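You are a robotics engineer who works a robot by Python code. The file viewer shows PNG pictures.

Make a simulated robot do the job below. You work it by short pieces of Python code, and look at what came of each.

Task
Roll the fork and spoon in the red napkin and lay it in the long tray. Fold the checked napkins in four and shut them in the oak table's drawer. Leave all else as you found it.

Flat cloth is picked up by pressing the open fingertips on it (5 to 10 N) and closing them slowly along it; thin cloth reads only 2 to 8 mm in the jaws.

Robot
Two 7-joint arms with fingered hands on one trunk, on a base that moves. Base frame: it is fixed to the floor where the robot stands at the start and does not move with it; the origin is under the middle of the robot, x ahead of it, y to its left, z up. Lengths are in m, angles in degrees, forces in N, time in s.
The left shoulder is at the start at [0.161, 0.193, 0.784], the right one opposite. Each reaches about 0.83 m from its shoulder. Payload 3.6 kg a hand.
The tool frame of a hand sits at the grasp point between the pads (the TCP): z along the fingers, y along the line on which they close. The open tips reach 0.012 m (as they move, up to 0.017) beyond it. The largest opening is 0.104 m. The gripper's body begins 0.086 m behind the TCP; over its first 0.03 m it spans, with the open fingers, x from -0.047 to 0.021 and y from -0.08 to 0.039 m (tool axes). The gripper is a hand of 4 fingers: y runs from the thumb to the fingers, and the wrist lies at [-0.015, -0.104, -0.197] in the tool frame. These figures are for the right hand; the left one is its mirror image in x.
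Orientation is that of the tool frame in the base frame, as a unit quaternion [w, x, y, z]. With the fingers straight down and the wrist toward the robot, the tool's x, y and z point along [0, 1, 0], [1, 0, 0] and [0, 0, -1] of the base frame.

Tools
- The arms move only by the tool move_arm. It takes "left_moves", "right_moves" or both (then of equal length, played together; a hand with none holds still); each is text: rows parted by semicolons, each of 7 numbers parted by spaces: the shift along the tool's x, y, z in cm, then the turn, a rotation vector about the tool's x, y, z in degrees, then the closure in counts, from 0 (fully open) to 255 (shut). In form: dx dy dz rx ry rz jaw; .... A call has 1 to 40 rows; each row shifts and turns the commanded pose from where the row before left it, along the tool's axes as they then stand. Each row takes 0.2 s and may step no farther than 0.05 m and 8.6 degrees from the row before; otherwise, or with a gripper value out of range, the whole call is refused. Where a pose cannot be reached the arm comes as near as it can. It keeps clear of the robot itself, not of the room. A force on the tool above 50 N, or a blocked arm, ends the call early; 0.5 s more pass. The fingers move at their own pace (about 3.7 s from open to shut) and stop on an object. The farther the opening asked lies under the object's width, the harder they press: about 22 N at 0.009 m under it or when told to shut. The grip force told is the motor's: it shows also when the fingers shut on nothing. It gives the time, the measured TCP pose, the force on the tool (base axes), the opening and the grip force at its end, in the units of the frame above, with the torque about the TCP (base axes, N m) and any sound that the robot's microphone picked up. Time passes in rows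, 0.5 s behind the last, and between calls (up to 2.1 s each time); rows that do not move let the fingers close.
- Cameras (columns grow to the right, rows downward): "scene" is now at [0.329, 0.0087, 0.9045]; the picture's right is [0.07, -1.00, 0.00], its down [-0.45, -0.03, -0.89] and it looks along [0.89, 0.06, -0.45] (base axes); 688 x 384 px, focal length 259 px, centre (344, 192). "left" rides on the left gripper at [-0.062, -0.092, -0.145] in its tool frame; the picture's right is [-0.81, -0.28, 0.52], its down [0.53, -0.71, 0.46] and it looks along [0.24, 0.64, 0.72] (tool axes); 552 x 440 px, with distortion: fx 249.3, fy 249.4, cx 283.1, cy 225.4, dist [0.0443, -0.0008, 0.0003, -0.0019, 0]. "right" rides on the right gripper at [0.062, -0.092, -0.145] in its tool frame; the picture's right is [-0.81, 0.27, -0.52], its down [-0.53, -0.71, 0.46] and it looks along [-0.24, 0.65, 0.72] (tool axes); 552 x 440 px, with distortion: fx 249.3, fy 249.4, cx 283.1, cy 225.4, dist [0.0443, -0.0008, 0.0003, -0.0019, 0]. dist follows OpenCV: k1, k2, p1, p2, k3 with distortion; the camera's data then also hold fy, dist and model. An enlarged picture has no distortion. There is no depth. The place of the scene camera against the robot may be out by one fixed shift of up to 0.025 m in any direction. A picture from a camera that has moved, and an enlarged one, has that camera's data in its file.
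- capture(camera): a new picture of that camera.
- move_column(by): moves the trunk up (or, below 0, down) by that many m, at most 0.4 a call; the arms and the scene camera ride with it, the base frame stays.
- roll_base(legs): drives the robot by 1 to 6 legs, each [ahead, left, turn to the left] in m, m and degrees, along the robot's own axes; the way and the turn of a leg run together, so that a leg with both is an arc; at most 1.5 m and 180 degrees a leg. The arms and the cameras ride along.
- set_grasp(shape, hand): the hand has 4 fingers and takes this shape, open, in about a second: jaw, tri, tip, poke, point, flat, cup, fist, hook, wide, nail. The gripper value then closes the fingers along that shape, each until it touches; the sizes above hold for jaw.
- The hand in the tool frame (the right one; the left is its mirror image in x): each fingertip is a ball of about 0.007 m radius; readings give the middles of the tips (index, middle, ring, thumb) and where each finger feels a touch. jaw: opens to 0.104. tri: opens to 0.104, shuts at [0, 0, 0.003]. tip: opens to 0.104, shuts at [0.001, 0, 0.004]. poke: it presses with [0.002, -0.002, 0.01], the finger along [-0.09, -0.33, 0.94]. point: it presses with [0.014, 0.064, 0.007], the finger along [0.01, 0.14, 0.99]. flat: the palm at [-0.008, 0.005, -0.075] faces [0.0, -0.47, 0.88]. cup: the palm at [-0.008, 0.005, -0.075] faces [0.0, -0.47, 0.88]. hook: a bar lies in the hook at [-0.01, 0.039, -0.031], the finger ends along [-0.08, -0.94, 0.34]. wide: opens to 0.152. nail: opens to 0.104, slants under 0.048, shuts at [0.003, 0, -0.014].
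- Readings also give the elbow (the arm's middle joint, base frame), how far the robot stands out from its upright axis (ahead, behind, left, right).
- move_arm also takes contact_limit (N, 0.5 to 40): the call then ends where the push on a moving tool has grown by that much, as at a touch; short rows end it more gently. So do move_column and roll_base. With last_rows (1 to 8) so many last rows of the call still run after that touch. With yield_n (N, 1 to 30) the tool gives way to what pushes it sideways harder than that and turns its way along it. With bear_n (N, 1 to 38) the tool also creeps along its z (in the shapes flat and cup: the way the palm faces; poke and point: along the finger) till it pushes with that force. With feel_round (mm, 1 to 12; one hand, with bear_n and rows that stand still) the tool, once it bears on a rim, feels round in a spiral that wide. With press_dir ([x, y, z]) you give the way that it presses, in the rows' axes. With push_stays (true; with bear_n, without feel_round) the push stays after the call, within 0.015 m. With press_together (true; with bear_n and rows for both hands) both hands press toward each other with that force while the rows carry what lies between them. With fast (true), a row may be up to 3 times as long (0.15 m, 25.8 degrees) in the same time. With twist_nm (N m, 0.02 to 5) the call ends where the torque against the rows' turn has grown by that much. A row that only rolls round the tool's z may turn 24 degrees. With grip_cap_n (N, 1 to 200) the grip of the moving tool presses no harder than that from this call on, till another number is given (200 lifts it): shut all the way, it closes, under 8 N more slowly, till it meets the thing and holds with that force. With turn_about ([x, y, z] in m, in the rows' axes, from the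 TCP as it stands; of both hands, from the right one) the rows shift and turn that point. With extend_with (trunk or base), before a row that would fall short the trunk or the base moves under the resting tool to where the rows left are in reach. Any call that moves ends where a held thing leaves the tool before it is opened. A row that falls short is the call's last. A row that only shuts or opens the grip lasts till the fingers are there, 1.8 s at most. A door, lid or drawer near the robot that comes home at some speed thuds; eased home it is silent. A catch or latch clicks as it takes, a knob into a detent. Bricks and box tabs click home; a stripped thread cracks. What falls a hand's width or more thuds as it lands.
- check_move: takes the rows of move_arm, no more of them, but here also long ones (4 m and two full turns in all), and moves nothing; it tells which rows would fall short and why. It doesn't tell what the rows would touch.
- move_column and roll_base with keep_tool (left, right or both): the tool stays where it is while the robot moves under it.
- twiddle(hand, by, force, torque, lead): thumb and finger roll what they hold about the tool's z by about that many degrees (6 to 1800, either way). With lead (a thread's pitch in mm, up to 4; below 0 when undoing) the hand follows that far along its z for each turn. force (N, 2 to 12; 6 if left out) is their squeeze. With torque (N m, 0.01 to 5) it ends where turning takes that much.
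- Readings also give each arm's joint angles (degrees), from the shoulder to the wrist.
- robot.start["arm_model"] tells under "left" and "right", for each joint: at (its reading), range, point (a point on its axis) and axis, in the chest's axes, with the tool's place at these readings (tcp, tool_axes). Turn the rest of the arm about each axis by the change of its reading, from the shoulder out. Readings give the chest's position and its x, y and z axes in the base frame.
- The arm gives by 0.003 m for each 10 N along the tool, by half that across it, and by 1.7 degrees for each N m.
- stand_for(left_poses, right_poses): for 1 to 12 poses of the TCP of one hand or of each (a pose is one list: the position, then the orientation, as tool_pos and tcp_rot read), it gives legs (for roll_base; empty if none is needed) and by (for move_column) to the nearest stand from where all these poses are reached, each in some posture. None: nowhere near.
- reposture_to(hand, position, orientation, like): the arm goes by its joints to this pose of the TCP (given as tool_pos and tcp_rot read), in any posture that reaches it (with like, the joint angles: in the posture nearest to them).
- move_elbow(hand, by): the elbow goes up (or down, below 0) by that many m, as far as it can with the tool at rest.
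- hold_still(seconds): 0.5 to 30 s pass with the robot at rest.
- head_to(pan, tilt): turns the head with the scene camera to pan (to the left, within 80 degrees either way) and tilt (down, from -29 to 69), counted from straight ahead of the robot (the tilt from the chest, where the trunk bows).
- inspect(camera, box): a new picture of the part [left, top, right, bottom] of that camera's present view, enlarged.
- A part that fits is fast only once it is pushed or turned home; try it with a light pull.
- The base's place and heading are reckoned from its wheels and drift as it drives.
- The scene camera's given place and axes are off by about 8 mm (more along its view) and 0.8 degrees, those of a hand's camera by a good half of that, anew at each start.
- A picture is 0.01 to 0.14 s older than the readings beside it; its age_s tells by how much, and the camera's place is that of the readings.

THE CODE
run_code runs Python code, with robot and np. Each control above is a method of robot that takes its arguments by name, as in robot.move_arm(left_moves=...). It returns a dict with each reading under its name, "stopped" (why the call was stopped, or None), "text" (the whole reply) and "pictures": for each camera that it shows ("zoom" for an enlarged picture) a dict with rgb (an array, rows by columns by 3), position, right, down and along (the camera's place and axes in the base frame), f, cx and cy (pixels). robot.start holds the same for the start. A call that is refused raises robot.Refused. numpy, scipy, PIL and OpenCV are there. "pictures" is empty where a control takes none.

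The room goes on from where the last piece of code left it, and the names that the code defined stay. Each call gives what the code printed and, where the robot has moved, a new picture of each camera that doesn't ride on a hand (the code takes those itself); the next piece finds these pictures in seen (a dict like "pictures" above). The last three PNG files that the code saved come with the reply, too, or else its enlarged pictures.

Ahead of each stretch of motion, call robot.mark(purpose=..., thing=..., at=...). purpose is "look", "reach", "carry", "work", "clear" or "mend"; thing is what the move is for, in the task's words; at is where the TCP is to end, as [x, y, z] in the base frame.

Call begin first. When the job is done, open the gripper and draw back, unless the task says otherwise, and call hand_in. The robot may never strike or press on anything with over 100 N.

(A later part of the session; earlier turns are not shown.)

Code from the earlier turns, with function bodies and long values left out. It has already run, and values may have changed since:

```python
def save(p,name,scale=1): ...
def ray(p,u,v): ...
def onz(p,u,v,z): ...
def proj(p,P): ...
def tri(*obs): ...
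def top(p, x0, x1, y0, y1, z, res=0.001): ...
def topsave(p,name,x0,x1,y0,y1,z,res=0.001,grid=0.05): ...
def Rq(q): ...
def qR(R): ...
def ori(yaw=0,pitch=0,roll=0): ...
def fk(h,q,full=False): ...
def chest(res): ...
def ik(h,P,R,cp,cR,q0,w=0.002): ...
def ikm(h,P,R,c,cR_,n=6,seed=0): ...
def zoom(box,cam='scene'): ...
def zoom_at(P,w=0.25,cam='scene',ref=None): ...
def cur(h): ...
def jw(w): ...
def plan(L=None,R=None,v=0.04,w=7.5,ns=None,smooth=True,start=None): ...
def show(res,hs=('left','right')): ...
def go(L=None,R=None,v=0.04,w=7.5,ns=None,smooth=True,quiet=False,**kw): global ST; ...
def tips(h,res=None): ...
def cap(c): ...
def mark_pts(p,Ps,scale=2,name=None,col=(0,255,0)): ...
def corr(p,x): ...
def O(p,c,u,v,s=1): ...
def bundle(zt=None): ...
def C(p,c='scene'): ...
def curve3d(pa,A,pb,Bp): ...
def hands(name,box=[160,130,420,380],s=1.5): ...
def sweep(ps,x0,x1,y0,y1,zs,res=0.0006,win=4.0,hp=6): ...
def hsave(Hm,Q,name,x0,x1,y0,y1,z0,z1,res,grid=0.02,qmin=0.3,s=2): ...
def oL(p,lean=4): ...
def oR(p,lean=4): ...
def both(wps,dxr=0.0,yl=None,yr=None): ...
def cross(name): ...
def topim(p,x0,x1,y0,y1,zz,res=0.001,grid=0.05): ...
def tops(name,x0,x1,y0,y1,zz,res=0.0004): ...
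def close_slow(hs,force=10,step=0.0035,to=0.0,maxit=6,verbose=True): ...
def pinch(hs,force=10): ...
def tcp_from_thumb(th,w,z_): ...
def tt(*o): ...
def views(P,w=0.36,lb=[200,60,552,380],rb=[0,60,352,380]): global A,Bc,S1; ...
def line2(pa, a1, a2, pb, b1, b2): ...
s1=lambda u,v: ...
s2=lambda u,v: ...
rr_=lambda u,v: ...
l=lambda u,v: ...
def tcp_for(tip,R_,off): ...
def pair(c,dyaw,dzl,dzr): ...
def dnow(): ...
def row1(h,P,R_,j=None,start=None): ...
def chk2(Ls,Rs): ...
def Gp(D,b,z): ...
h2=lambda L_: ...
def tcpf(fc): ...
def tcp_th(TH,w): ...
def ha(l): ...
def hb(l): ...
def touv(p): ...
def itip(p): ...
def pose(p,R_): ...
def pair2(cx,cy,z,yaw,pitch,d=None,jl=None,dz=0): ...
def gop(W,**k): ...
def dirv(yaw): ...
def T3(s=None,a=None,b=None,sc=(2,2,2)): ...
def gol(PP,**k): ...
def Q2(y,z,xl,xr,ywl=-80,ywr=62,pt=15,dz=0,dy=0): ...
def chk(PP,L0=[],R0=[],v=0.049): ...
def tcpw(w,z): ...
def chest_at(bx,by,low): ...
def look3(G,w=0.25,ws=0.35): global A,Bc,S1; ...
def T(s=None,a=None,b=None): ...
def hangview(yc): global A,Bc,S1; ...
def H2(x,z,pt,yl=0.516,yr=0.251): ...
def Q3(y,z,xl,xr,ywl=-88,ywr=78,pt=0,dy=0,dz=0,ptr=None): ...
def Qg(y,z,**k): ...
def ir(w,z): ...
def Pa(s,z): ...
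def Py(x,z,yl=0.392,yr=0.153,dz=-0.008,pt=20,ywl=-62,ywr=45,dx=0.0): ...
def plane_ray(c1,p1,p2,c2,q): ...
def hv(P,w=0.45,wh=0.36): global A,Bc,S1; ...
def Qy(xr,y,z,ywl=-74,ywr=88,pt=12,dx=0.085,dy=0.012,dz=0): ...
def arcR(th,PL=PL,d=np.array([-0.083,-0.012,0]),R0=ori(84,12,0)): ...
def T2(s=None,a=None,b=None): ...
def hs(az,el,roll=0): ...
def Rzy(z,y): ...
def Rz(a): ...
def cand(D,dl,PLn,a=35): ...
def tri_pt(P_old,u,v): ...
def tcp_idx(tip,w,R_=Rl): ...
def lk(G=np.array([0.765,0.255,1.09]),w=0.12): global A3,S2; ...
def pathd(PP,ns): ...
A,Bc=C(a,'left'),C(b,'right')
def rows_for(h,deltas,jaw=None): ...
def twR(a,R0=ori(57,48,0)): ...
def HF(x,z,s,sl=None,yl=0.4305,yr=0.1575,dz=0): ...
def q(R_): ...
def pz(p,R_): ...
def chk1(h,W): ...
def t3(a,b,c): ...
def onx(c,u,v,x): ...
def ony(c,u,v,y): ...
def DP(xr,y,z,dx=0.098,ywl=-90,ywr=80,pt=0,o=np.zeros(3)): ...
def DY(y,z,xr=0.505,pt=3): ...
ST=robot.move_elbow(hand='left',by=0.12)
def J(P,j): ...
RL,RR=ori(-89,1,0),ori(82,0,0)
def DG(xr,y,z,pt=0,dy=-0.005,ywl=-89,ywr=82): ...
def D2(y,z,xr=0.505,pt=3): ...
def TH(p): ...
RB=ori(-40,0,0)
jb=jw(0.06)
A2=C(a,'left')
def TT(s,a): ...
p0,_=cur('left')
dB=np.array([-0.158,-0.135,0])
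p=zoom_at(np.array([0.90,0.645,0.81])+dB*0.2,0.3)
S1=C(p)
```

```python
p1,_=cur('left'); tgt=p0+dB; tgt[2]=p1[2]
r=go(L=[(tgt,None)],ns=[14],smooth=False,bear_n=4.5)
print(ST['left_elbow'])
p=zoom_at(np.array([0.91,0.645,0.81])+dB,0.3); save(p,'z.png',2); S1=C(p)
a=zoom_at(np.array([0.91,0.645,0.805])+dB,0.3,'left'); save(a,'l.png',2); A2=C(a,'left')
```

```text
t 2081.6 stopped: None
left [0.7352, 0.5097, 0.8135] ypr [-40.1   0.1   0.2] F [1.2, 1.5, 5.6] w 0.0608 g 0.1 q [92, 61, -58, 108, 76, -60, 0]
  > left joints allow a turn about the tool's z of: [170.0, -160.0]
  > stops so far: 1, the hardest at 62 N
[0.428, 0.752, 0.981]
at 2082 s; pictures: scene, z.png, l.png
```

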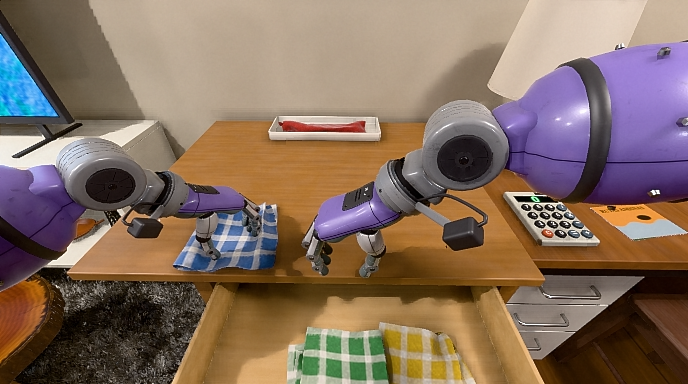

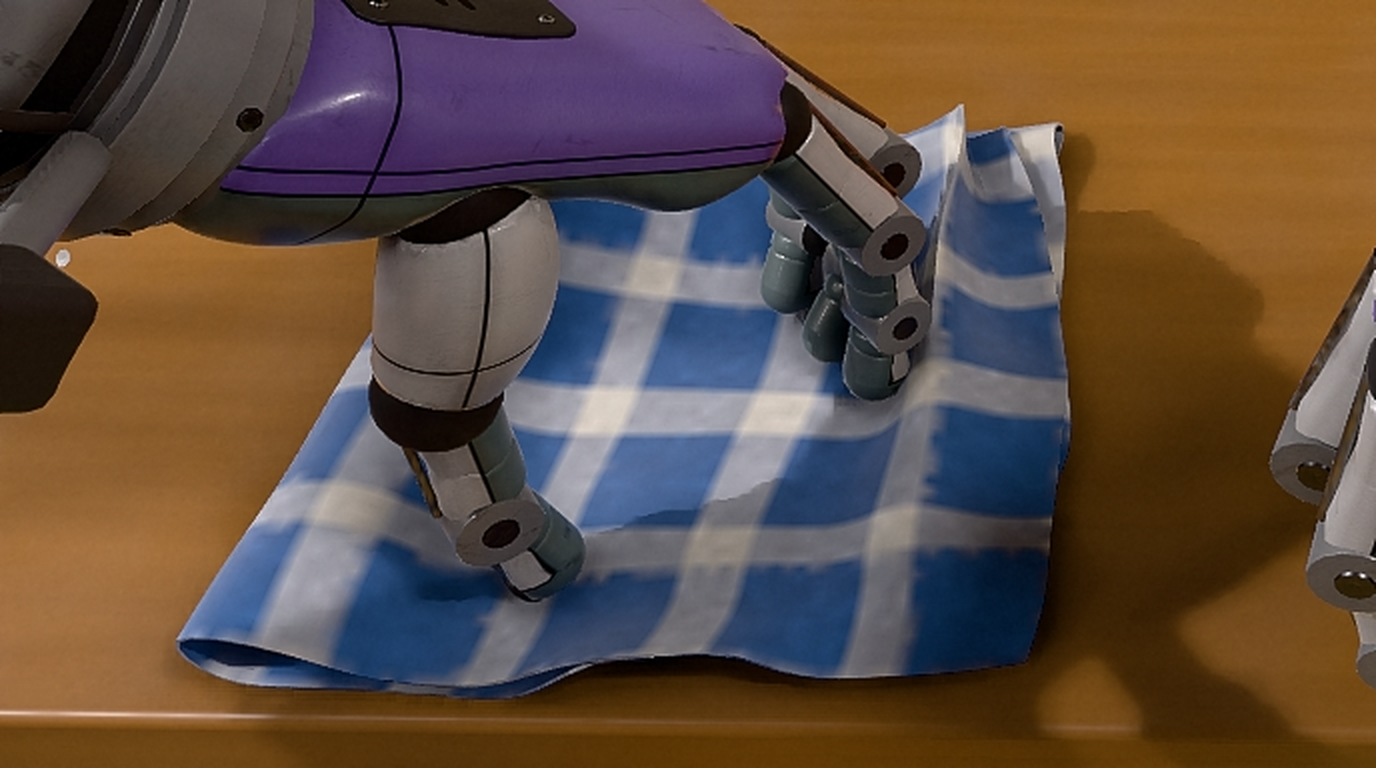

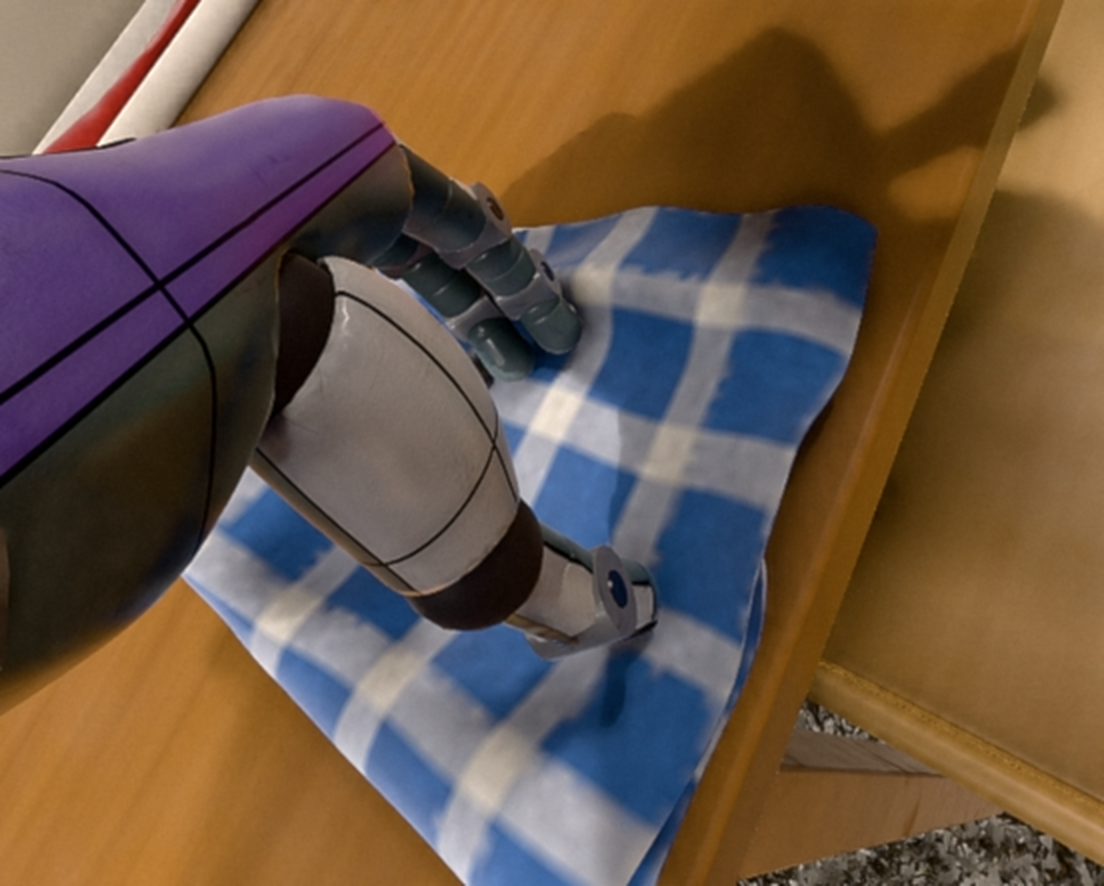

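```python
robot.mark(purpose='reach',thing='blue checked napkin',at=[0.7095,0.594,0.865])
j=jw(0.042)
PP=[(((0.7352,0.5097,0.84),RB,None),((0.645,0.32,0.87),RR,j)),
    (((0.77,0.55,0.872),ori(-62,0.5,0),j),((0.665,0.40,0.872),RR,j)),
    (((0.806,0.589,0.872),RL,j),((0.70,0.52,0.872),RR,j)),
    (((0.806,0.589,0.865),RL,j),((0.7095,0.594,0.865),RR,j))]
print(chk(PP+[(((0.806,0.589,0.812),RL,j),((0.7095,0.594,0.812),RR,j))]))
r=gol(PP,ns=[3,3,4,3])
print(ST['left_elbow'],ST['right_elbow'])
hv([0.76,0.57,0.81],0.32,0.26)
```

```text
every row is in reach
t 2084.7 stopped: None
left [0.8049, 0.589, 0.862] ypr [-88.9   0.9  -0.4] F [0.1, 0.3, 0.7] w 0.0412 g 0.0 q [112, 37, -54, 43, 101, -98, -84]
right [0.7093, 0.5948, 0.8647] ypr [82.1 -0.   0.5] F [-0.4, -1.0, 0.6] w 0.0423 g 0.1 q [125, -19, -92, 47, 104, -54, -20]
  > left joints allow a turn about the tool's z of: [10.0, -70.0]
  > right joints allow a turn about the tool's z of: [40.0, 0.0]
  > stops so far: 1, the hardest at 62 N
[0.534, 0.665, 1.02] [0.5689, 0.237, 1.066]
at 2085 s; pictures: scene, z.png, h.png
```

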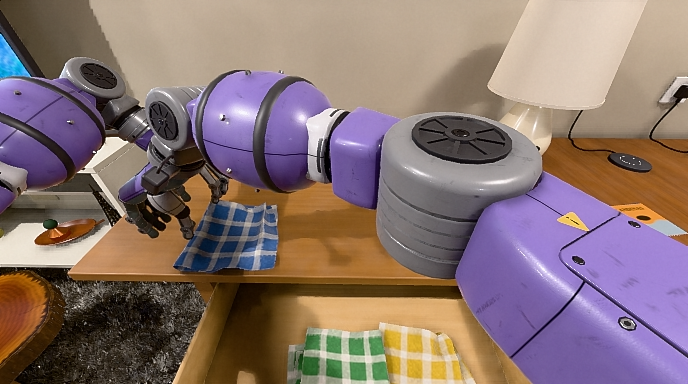

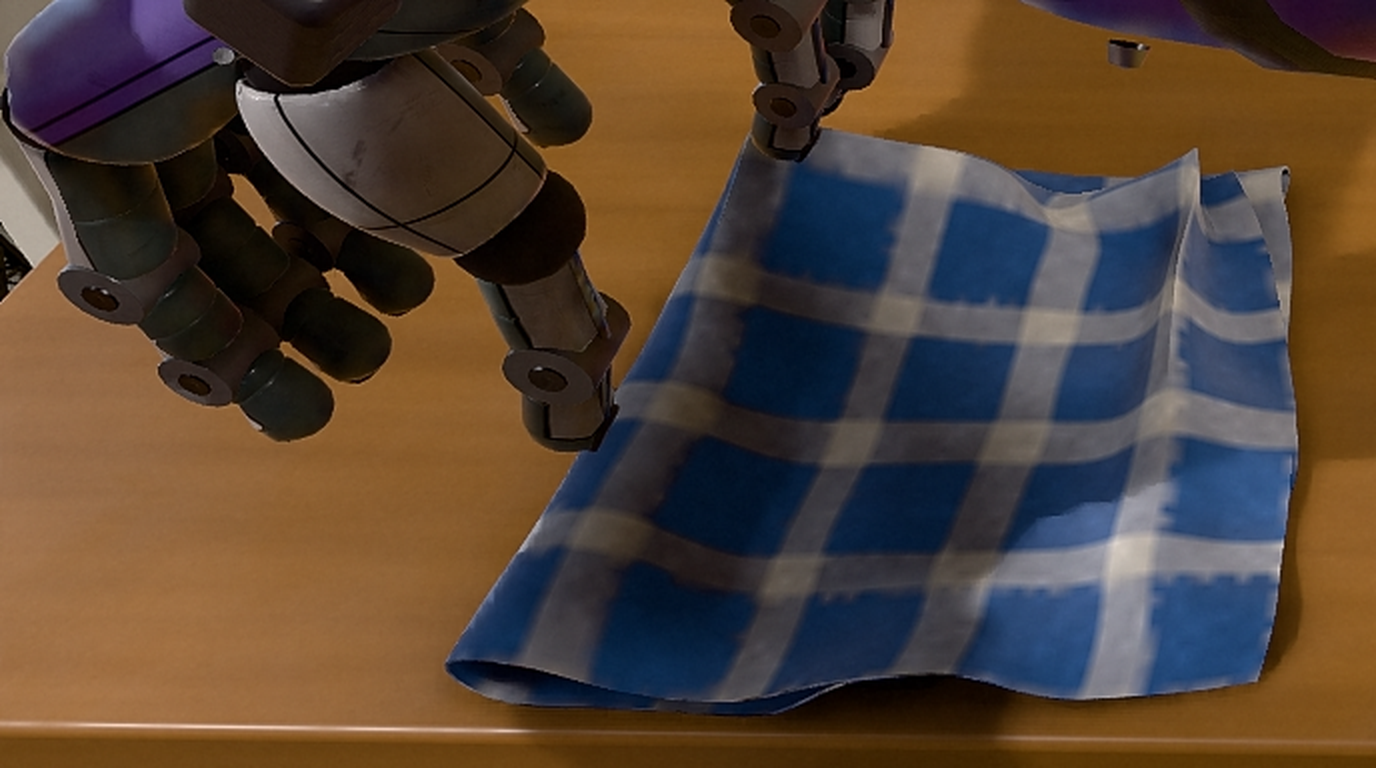

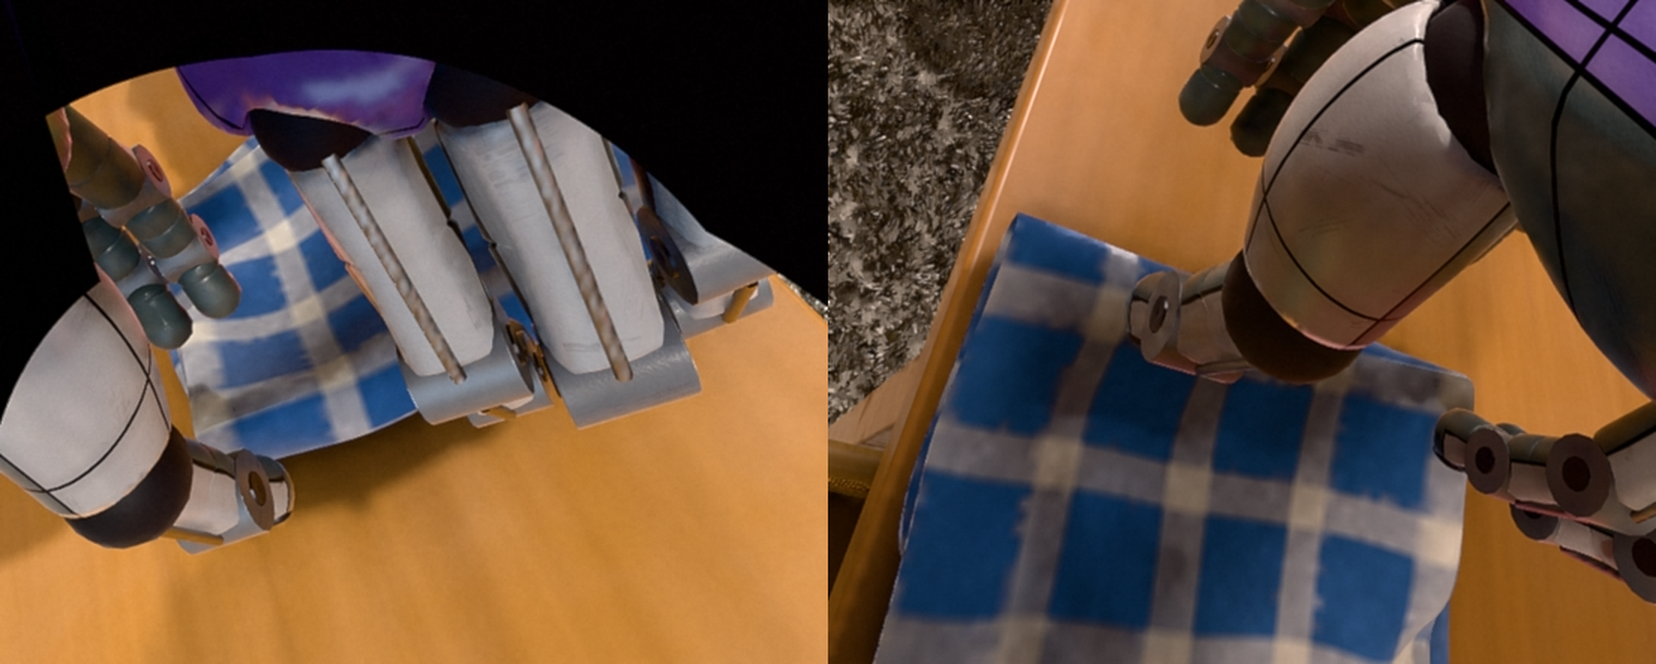

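```python
print('nose near',T(s=(448,662),b=(1017,215)))
print('cross1',T(s=(612,535),b=(1108,305)))
print('cross3',T(s=(730,278),b=(1335,385)))
for uv in [(295,455),(350,440),(415,412)]:
    print(uv,[onz(A,uv[0]/1.5,uv[1]/1.5,z).round(3) for z in (0.807,0.815)])
print('far corner',[onz(Bc,(1470-828)/1.5,385/1.5,z).round(3) for z in (0.825,0.835)])
```

```text
nose near ([0.6792, 0.5943, 0.8137], [0.0006, 0.0006])
cross1 ([0.7134, 0.5786, 0.8113], [0.0018, 0.0018])
cross3 ([0.7801, 0.5736, 0.8274], [0.001, 0.001])
(295, 455) [array([0.812, 0.59 , 0.807]), array([0.809, 0.593, 0.815])]
(350, 440) [array([0.793, 0.594, 0.807]), array([0.791, 0.597, 0.815])]
(415, 412) [array([0.772, 0.596, 0.807]), array([0.771, 0.599, 0.815])]
far corner [array([0.84 , 0.588, 0.825]), array([0.829, 0.584, 0.835])]
at 2085 s; pictures: none, as the robot has not moved
```

```python
PP=[(((0.805,0.592,0.845),RL,j),((0.7088,0.595,0.845),RR,j)),(((0.805,0.592,0.8175),RL,j),((0.7088,0.595,0.8175),RR,j))]
r=gol(PP,ns=[2,4])
hv([0.76,0.58,0.81],0.30,0.22)
```

```text
t 2086.3 stopped: None
left [0.8058, 0.5921, 0.818] ypr [-88.9   0.9   0.1] F [0.3, 0.4, 1.6] w 0.0412 g 0.0 q [107, 37, -54, 41, 100, -95, -88]
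right [0.71, 0.5944, 0.8174] ypr [82.   0.2 -0.1] F [0.1, -1.2, 0.3] w 0.0423 g 0.3 q [120, -19, -94, 46, 101, -50, -21]
  > left joints allow a turn about the tool's z of: [10.0, -70.0]
  > right joints allow a turn about the tool's z of: [30.0, -10.0]
  > stops so far: 1, the hardest at 62 N
at 2086 s; pictures: scene, z.png, h.png
```

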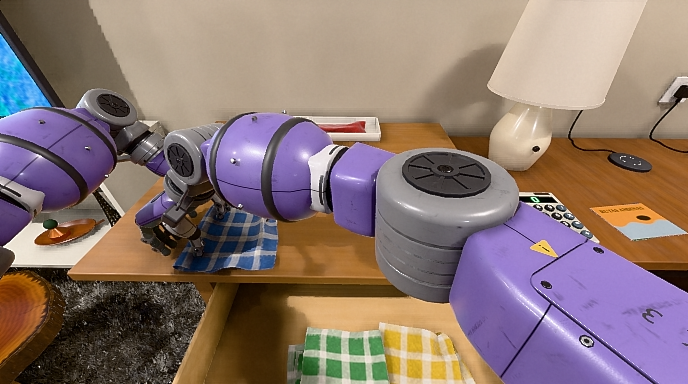

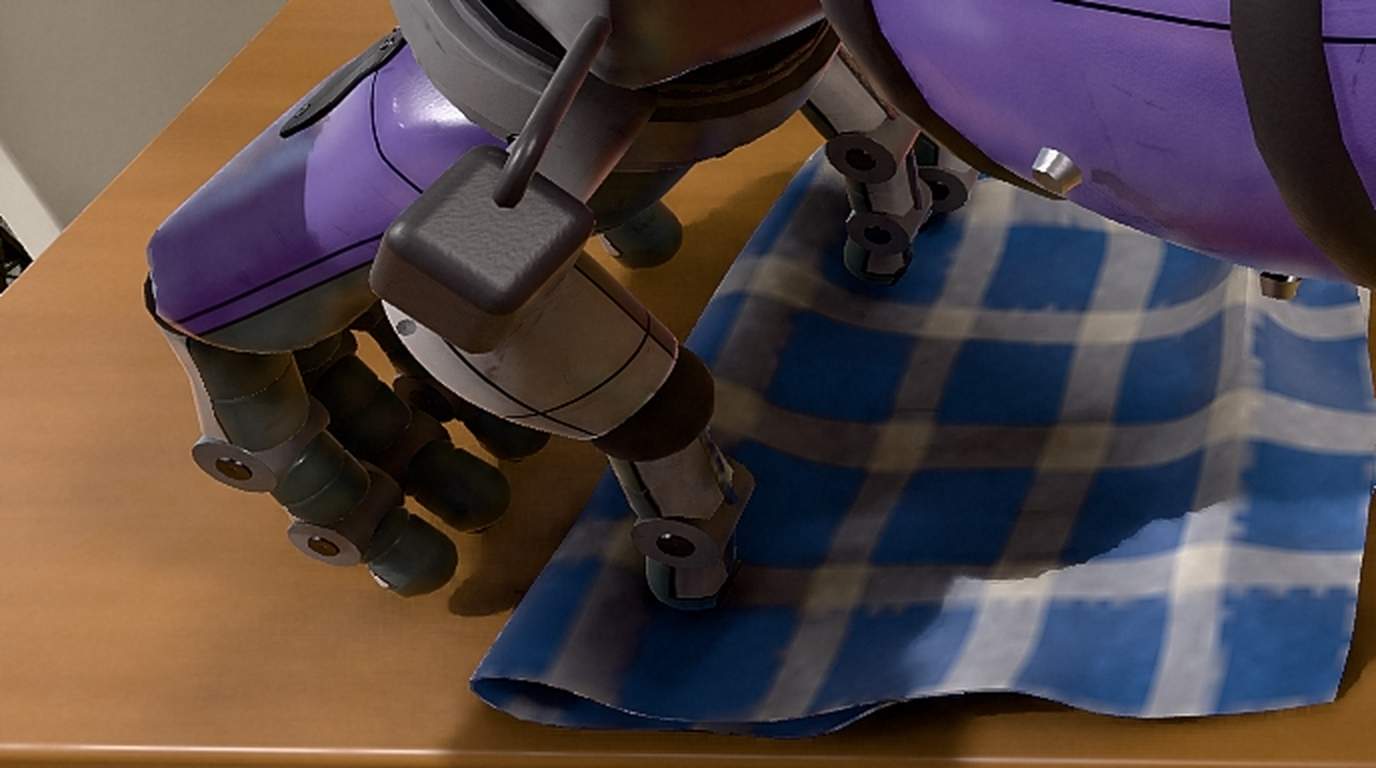

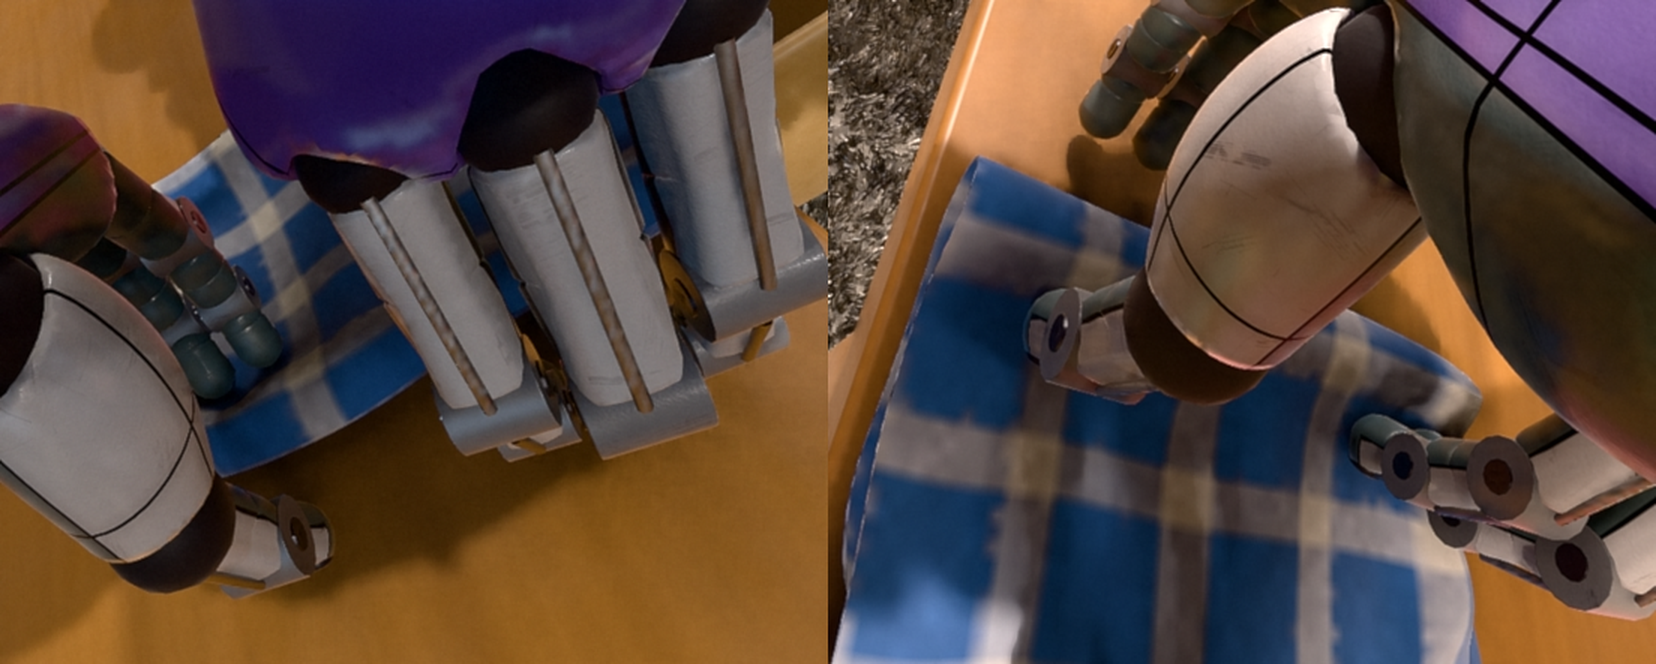

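```python
robot.mark(purpose='work',thing='blue checked napkin',at=[0.709,0.595,0.812])
pl,_=cur('left'); pr,_=cur('right')
r=go(L=[((pl[0],pl[1],0.8148),None)],R=[((pr[0],pr[1],0.8142),None)],ns=[1],quiet=True)
r=pinch(['left','right'],7)
hv([0.76,0.58,0.81],0.30,0.22)
```

```text
t 2093.8 stopped: None
left [0.8047, 0.5907, 0.8119] ypr [-89.    1.4   0.2] F [-2.5, -0.8, 7.7] w 0.0077 g 22.4 q [106, 36, -53, 41, 100, -95, -89]
right [0.7109, 0.5946, 0.8111] ypr [81.9  0.2 -0.2] F [3.2, 0.1, 7.0] w 0.0083 g 22.1 q [119, -19, -94, 45, 100, -49, -21]
  > left_mean force: [-1.94, -0.83, 7.0]
  > right_mean force: [2.61, -0.01, 6.36]
  > right_touch: [[0.0106, 0.0105, 0.0111], -, -, -]
  > left joints allow a turn about the tool's z of: [10.0, -70.0]
  > right joints allow a turn about the tool's z of: [30.0, -10.0]
  > stops so far: 1, the hardest at 62 N
[[-0.0061, 0.0098, 0.0019], [0.0103, 0.0094, 0.0034], [0.0287, 0.0078, 0.0012], [0.0005, -0.0055, 0.0012]]
[[0.0069, 0.01, 0.0036], [-0.0109, 0.0102, 0.0027], [-0.0283, 0.0058, -0.0001], [0.0019, -0.0028, -0.0013]]
at 2094 s; pictures: scene, z.png, h.png
```

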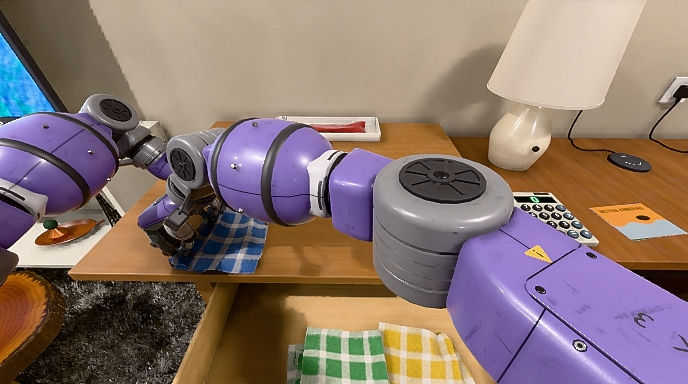

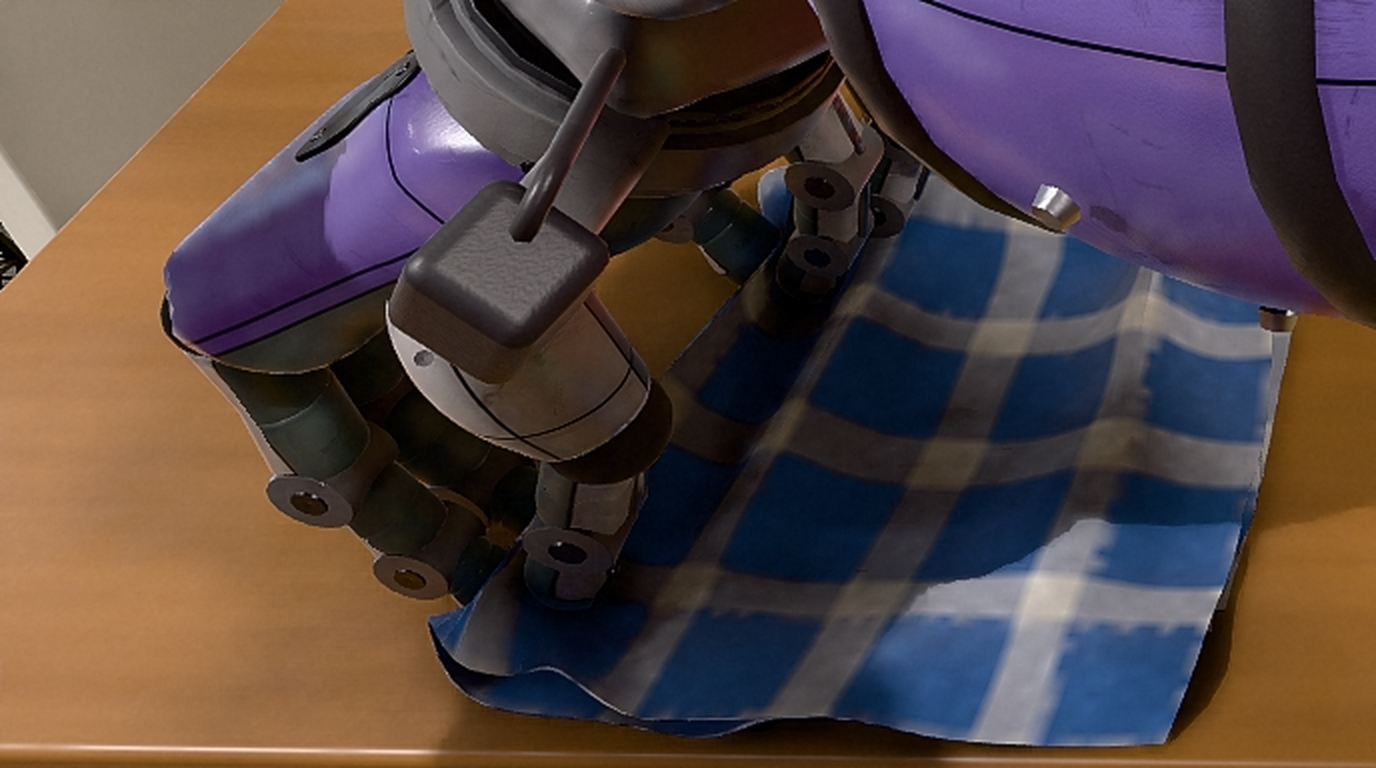

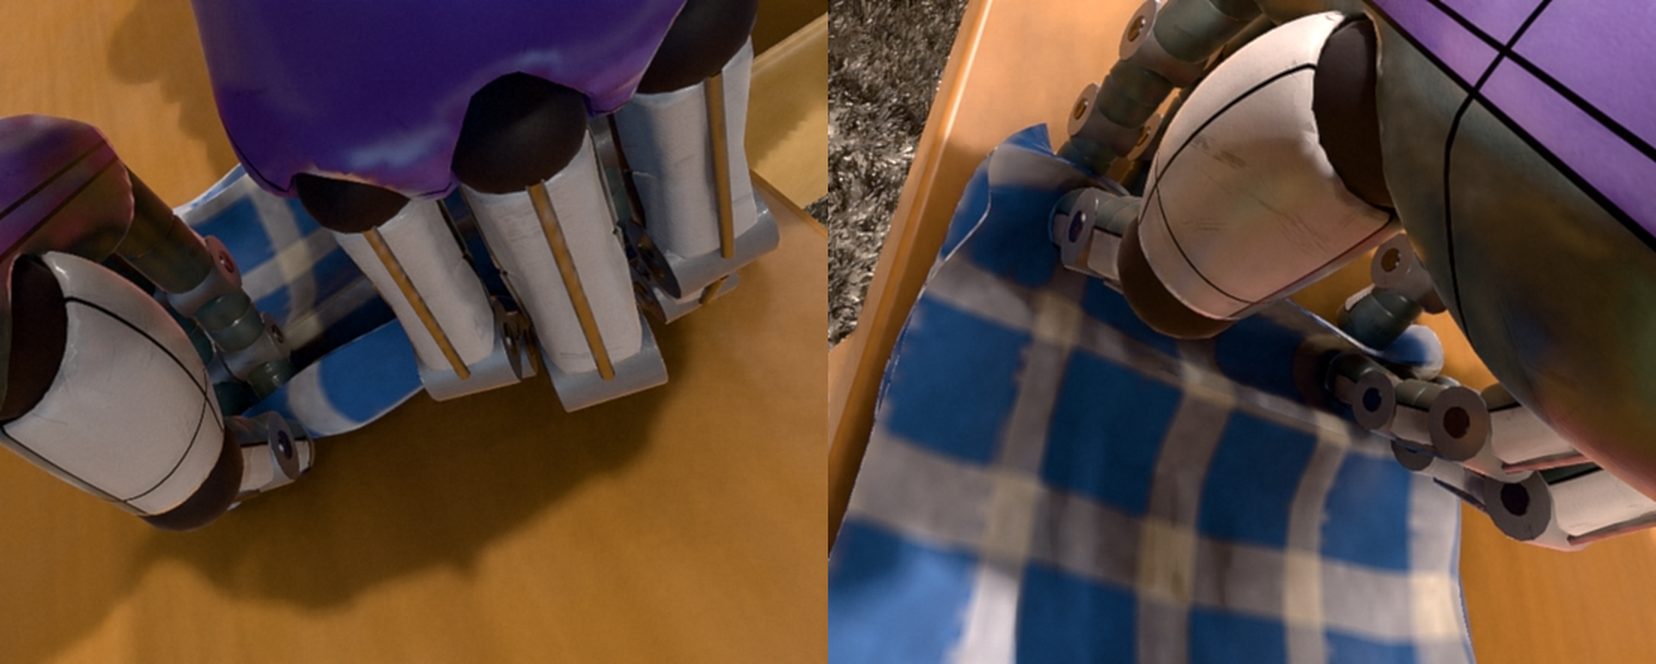

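```python
robot.mark(purpose='carry',thing='blue checked napkin',at=[0.505,0.607,0.88])
pl,rl=cur('left'); pr,rr=cur('right')
r=go(L=[(pl+[0,0,0.013],None,255)],R=[(pr+[0,0,0.013],None,255)],ns=[4],grip_cap_n=20)
print(ST['left_fingertips'],ST['right_fingertips'])
PG=[DG(0.708,0.585,0.87,dy=-0.003),DG(0.70,0.565,0.93,dy=-0.003),DG(0.685,0.555,0.975,1,dy=-0.003)]
print(chk(PG))
hv([0.76,0.58,0.81],0.30,0.22)
```

```text
t 2095.1 stopped: None
left [0.8045, 0.5919, 0.8209] ypr [-88.9   1.1  -0. ] F [-2.7, 0.3, 1.2] w 0.0066 g 19.7 q [107, 37, -53, 42, 100, -95, -87]
right [0.7103, 0.5945, 0.8199] ypr [82.  -0.1 -0.2] F [3.0, -1.3, 0.0] w 0.0064 g 19.6 q [120, -19, -93, 46, 100, -51, -20]
  > left joints allow a turn about the tool's z of: [10.0, -70.0]
  > right joints allow a turn about the tool's z of: [30.0, -10.0]
  > stops so far: 1, the hardest at 62 N
[[-0.0052, 0.01, 0.0031], [0.0103, 0.0094, 0.0034], [0.0287, 0.0078, 0.0012], [0.0005, -0.0055, 0.0012]] [[0.007, 0.0097, 0.004], [-0.0106, 0.0099, 0.0028], [-0.0279, 0.0044, 0.0009], [0.0021, -0.0033, 0.0]]
every row is in reach
at 2095 s; pictures: scene, z.png, h.png
```

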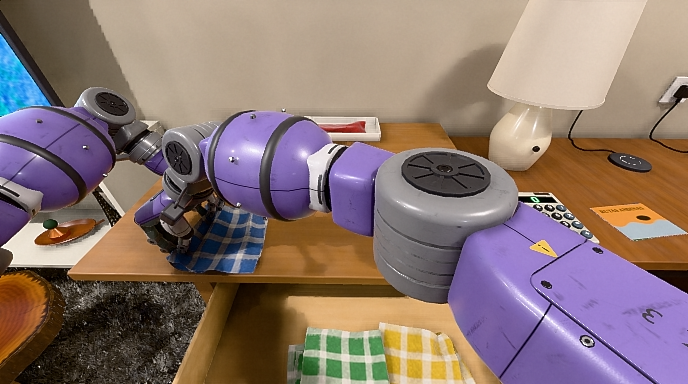

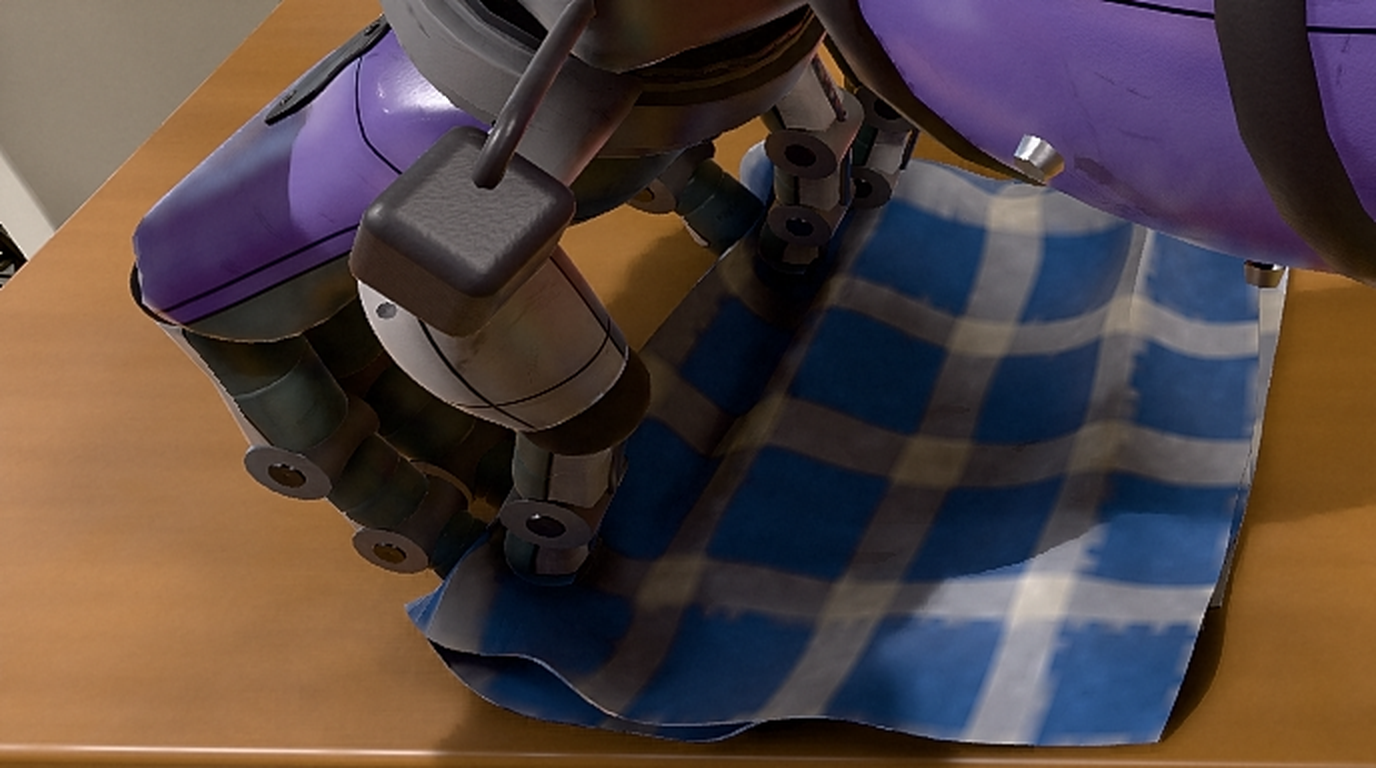

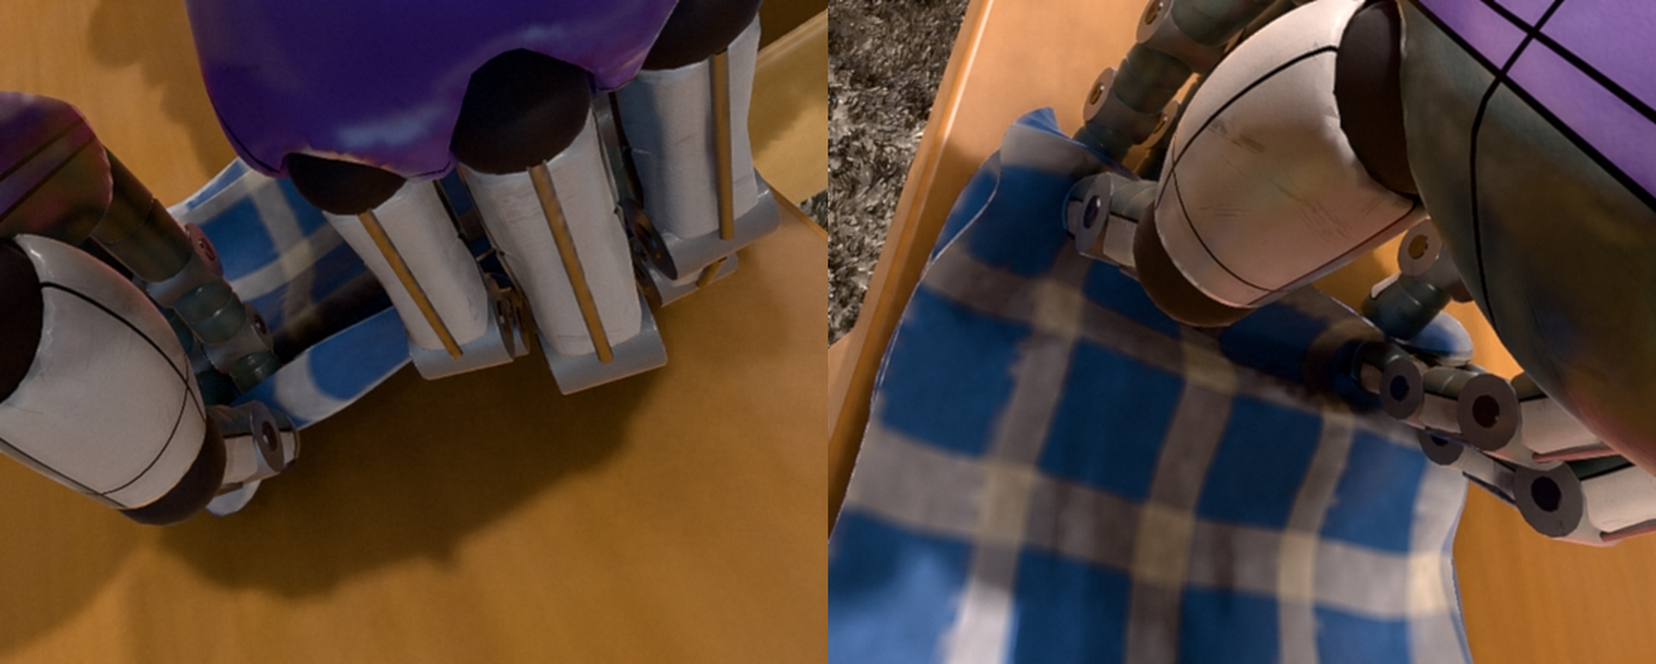

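```python
def DB(xr,y,z,pt=0,dy=-0.003,dx=0.0925): 
    return ((np.array([xr+dx,y+dy,z]),ori(-89,pt+0.9,0),None),(np.array([xr,y,z]),ori(82,pt,0),None))
PG=[DB(0.711,0.592,0.83),DB(0.708,0.58,0.875),DB(0.70,0.565,0.93),DB(0.688,0.555,0.975,1)]
print(chk(PG))
r=gol(PG,ns=[2,4,4,4])
print(ST['left_elbow'],ST['right_elbow'])
hv([0.735,0.56,0.89],0.42,0.34)
```

```text
every row is in reach
t 2098.3 stopped: None
left [0.7802, 0.5518, 0.9761] ypr [-89.4   1.5   0.2] F [-1.1, 0.1, 0.7] w 0.0064 g 20.0 q [117, 39, -48, 58, 102, -106, -66]
right [0.6878, 0.555, 0.9747] ypr [82.   1.3  0.2] F [1.9, -1.1, -0.4] w 0.0027 g 20.5 q [135, -7, -84, 65, 104, -60, -9]
  > left joints allow a turn about the tool's z of: [20.0, -80.0]
  > right joints allow a turn about the tool's z of: [80.0, -30.0]
  > stops so far: 1, the hardest at 62 N
[0.53, 0.675, 1.051] [0.583, 0.179, 1.124]
at 2099 s; pictures: scene, z.png, h.png
```

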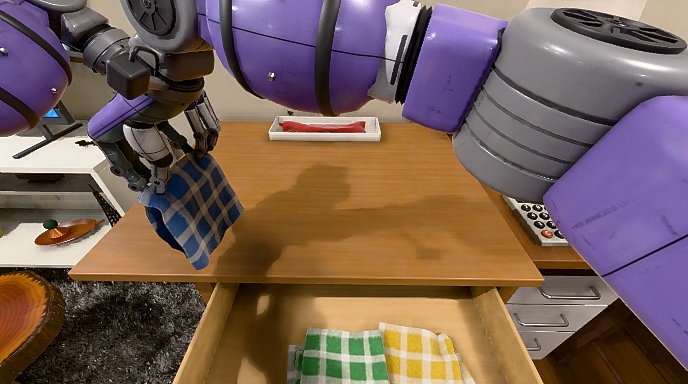

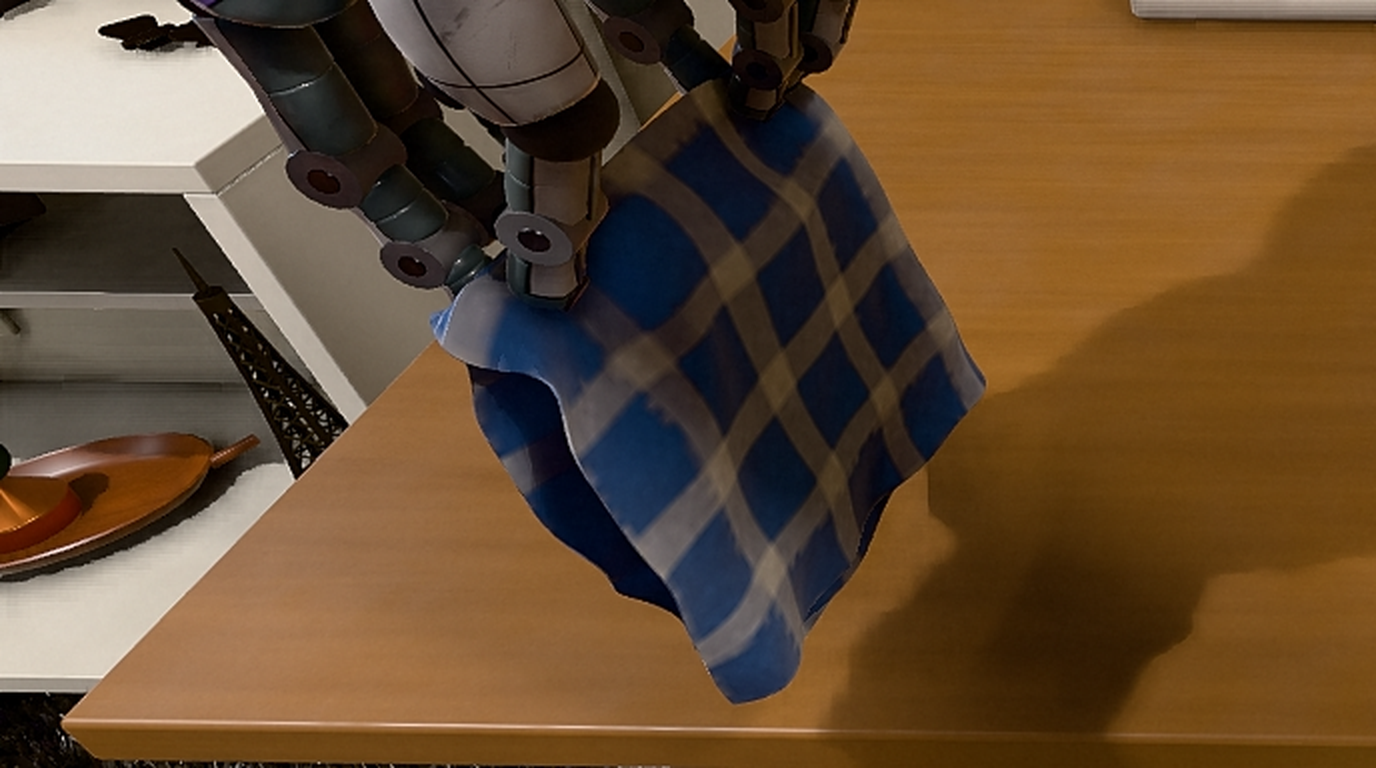

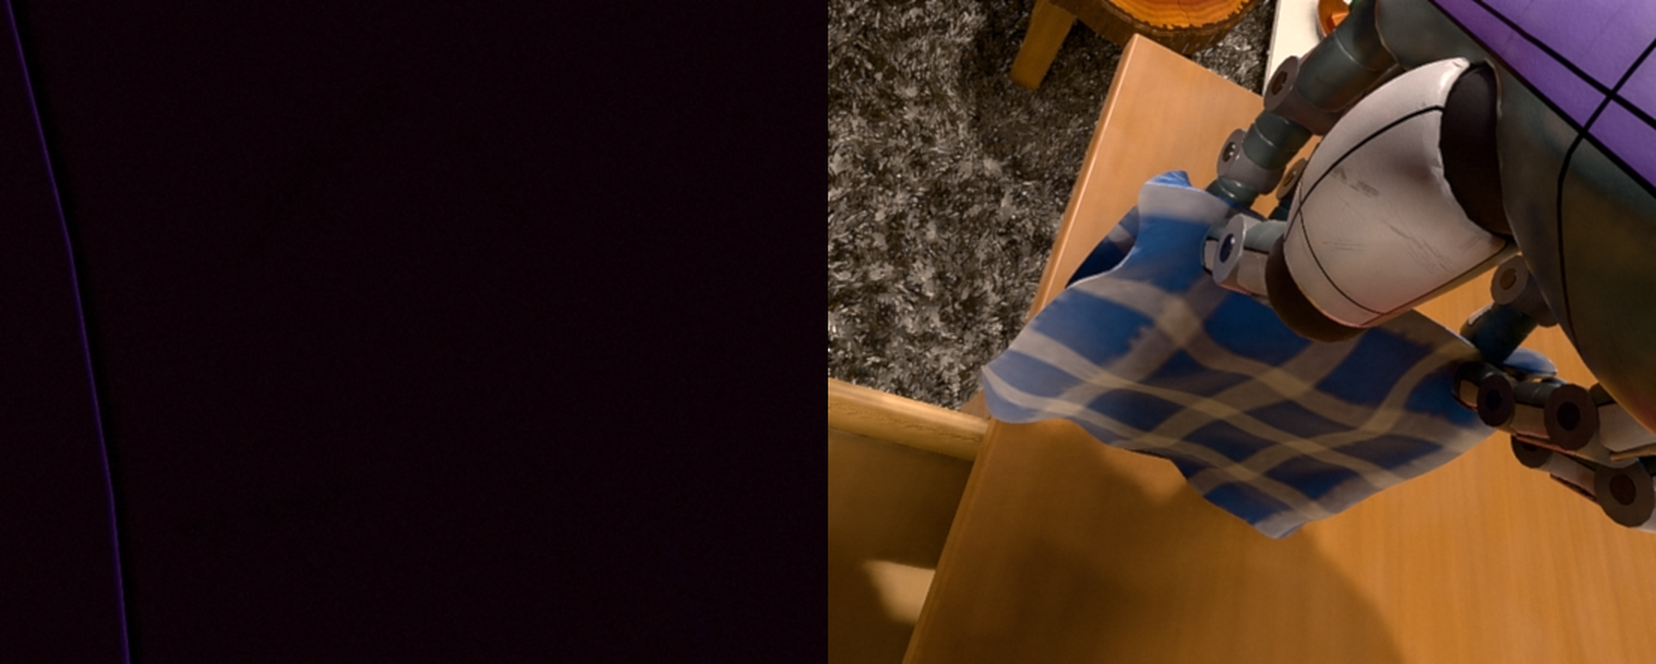

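```python
print('near',T(s=(735,702),b=(995,415)))
print('far',T(s=(985,385),b=(1275,538)))
print(ST['left_fingertips'],ST['right_fingertips'])
p=zoom_at([0.70,0.555,0.93],0.2); save(p,'z.png',2); S2=C(p)
b=zoom_at([0.68,0.56,0.95],0.12,'right'); save(b,'r.png',2); B2=C(b,'right')
```

```text
near ([0.6581, 0.53, 0.8424], [0.0068, 0.0068])
far ([0.7909, 0.5081, 0.8412], [0.0003, 0.0003])
[[-0.0049, 0.0097, 0.003], [0.0103, 0.0094, 0.0034], [0.028, 0.0058, 0.0006], [0.0005, -0.0055, 0.0012]] [[0.008, 0.0097, 0.0052], [-0.0113, 0.0079, 0.0036], [-0.0275, 0.0035, 0.0006], [0.0038, -0.003, 0.0012]]
at 2099 s; pictures: z.png, r.png
```

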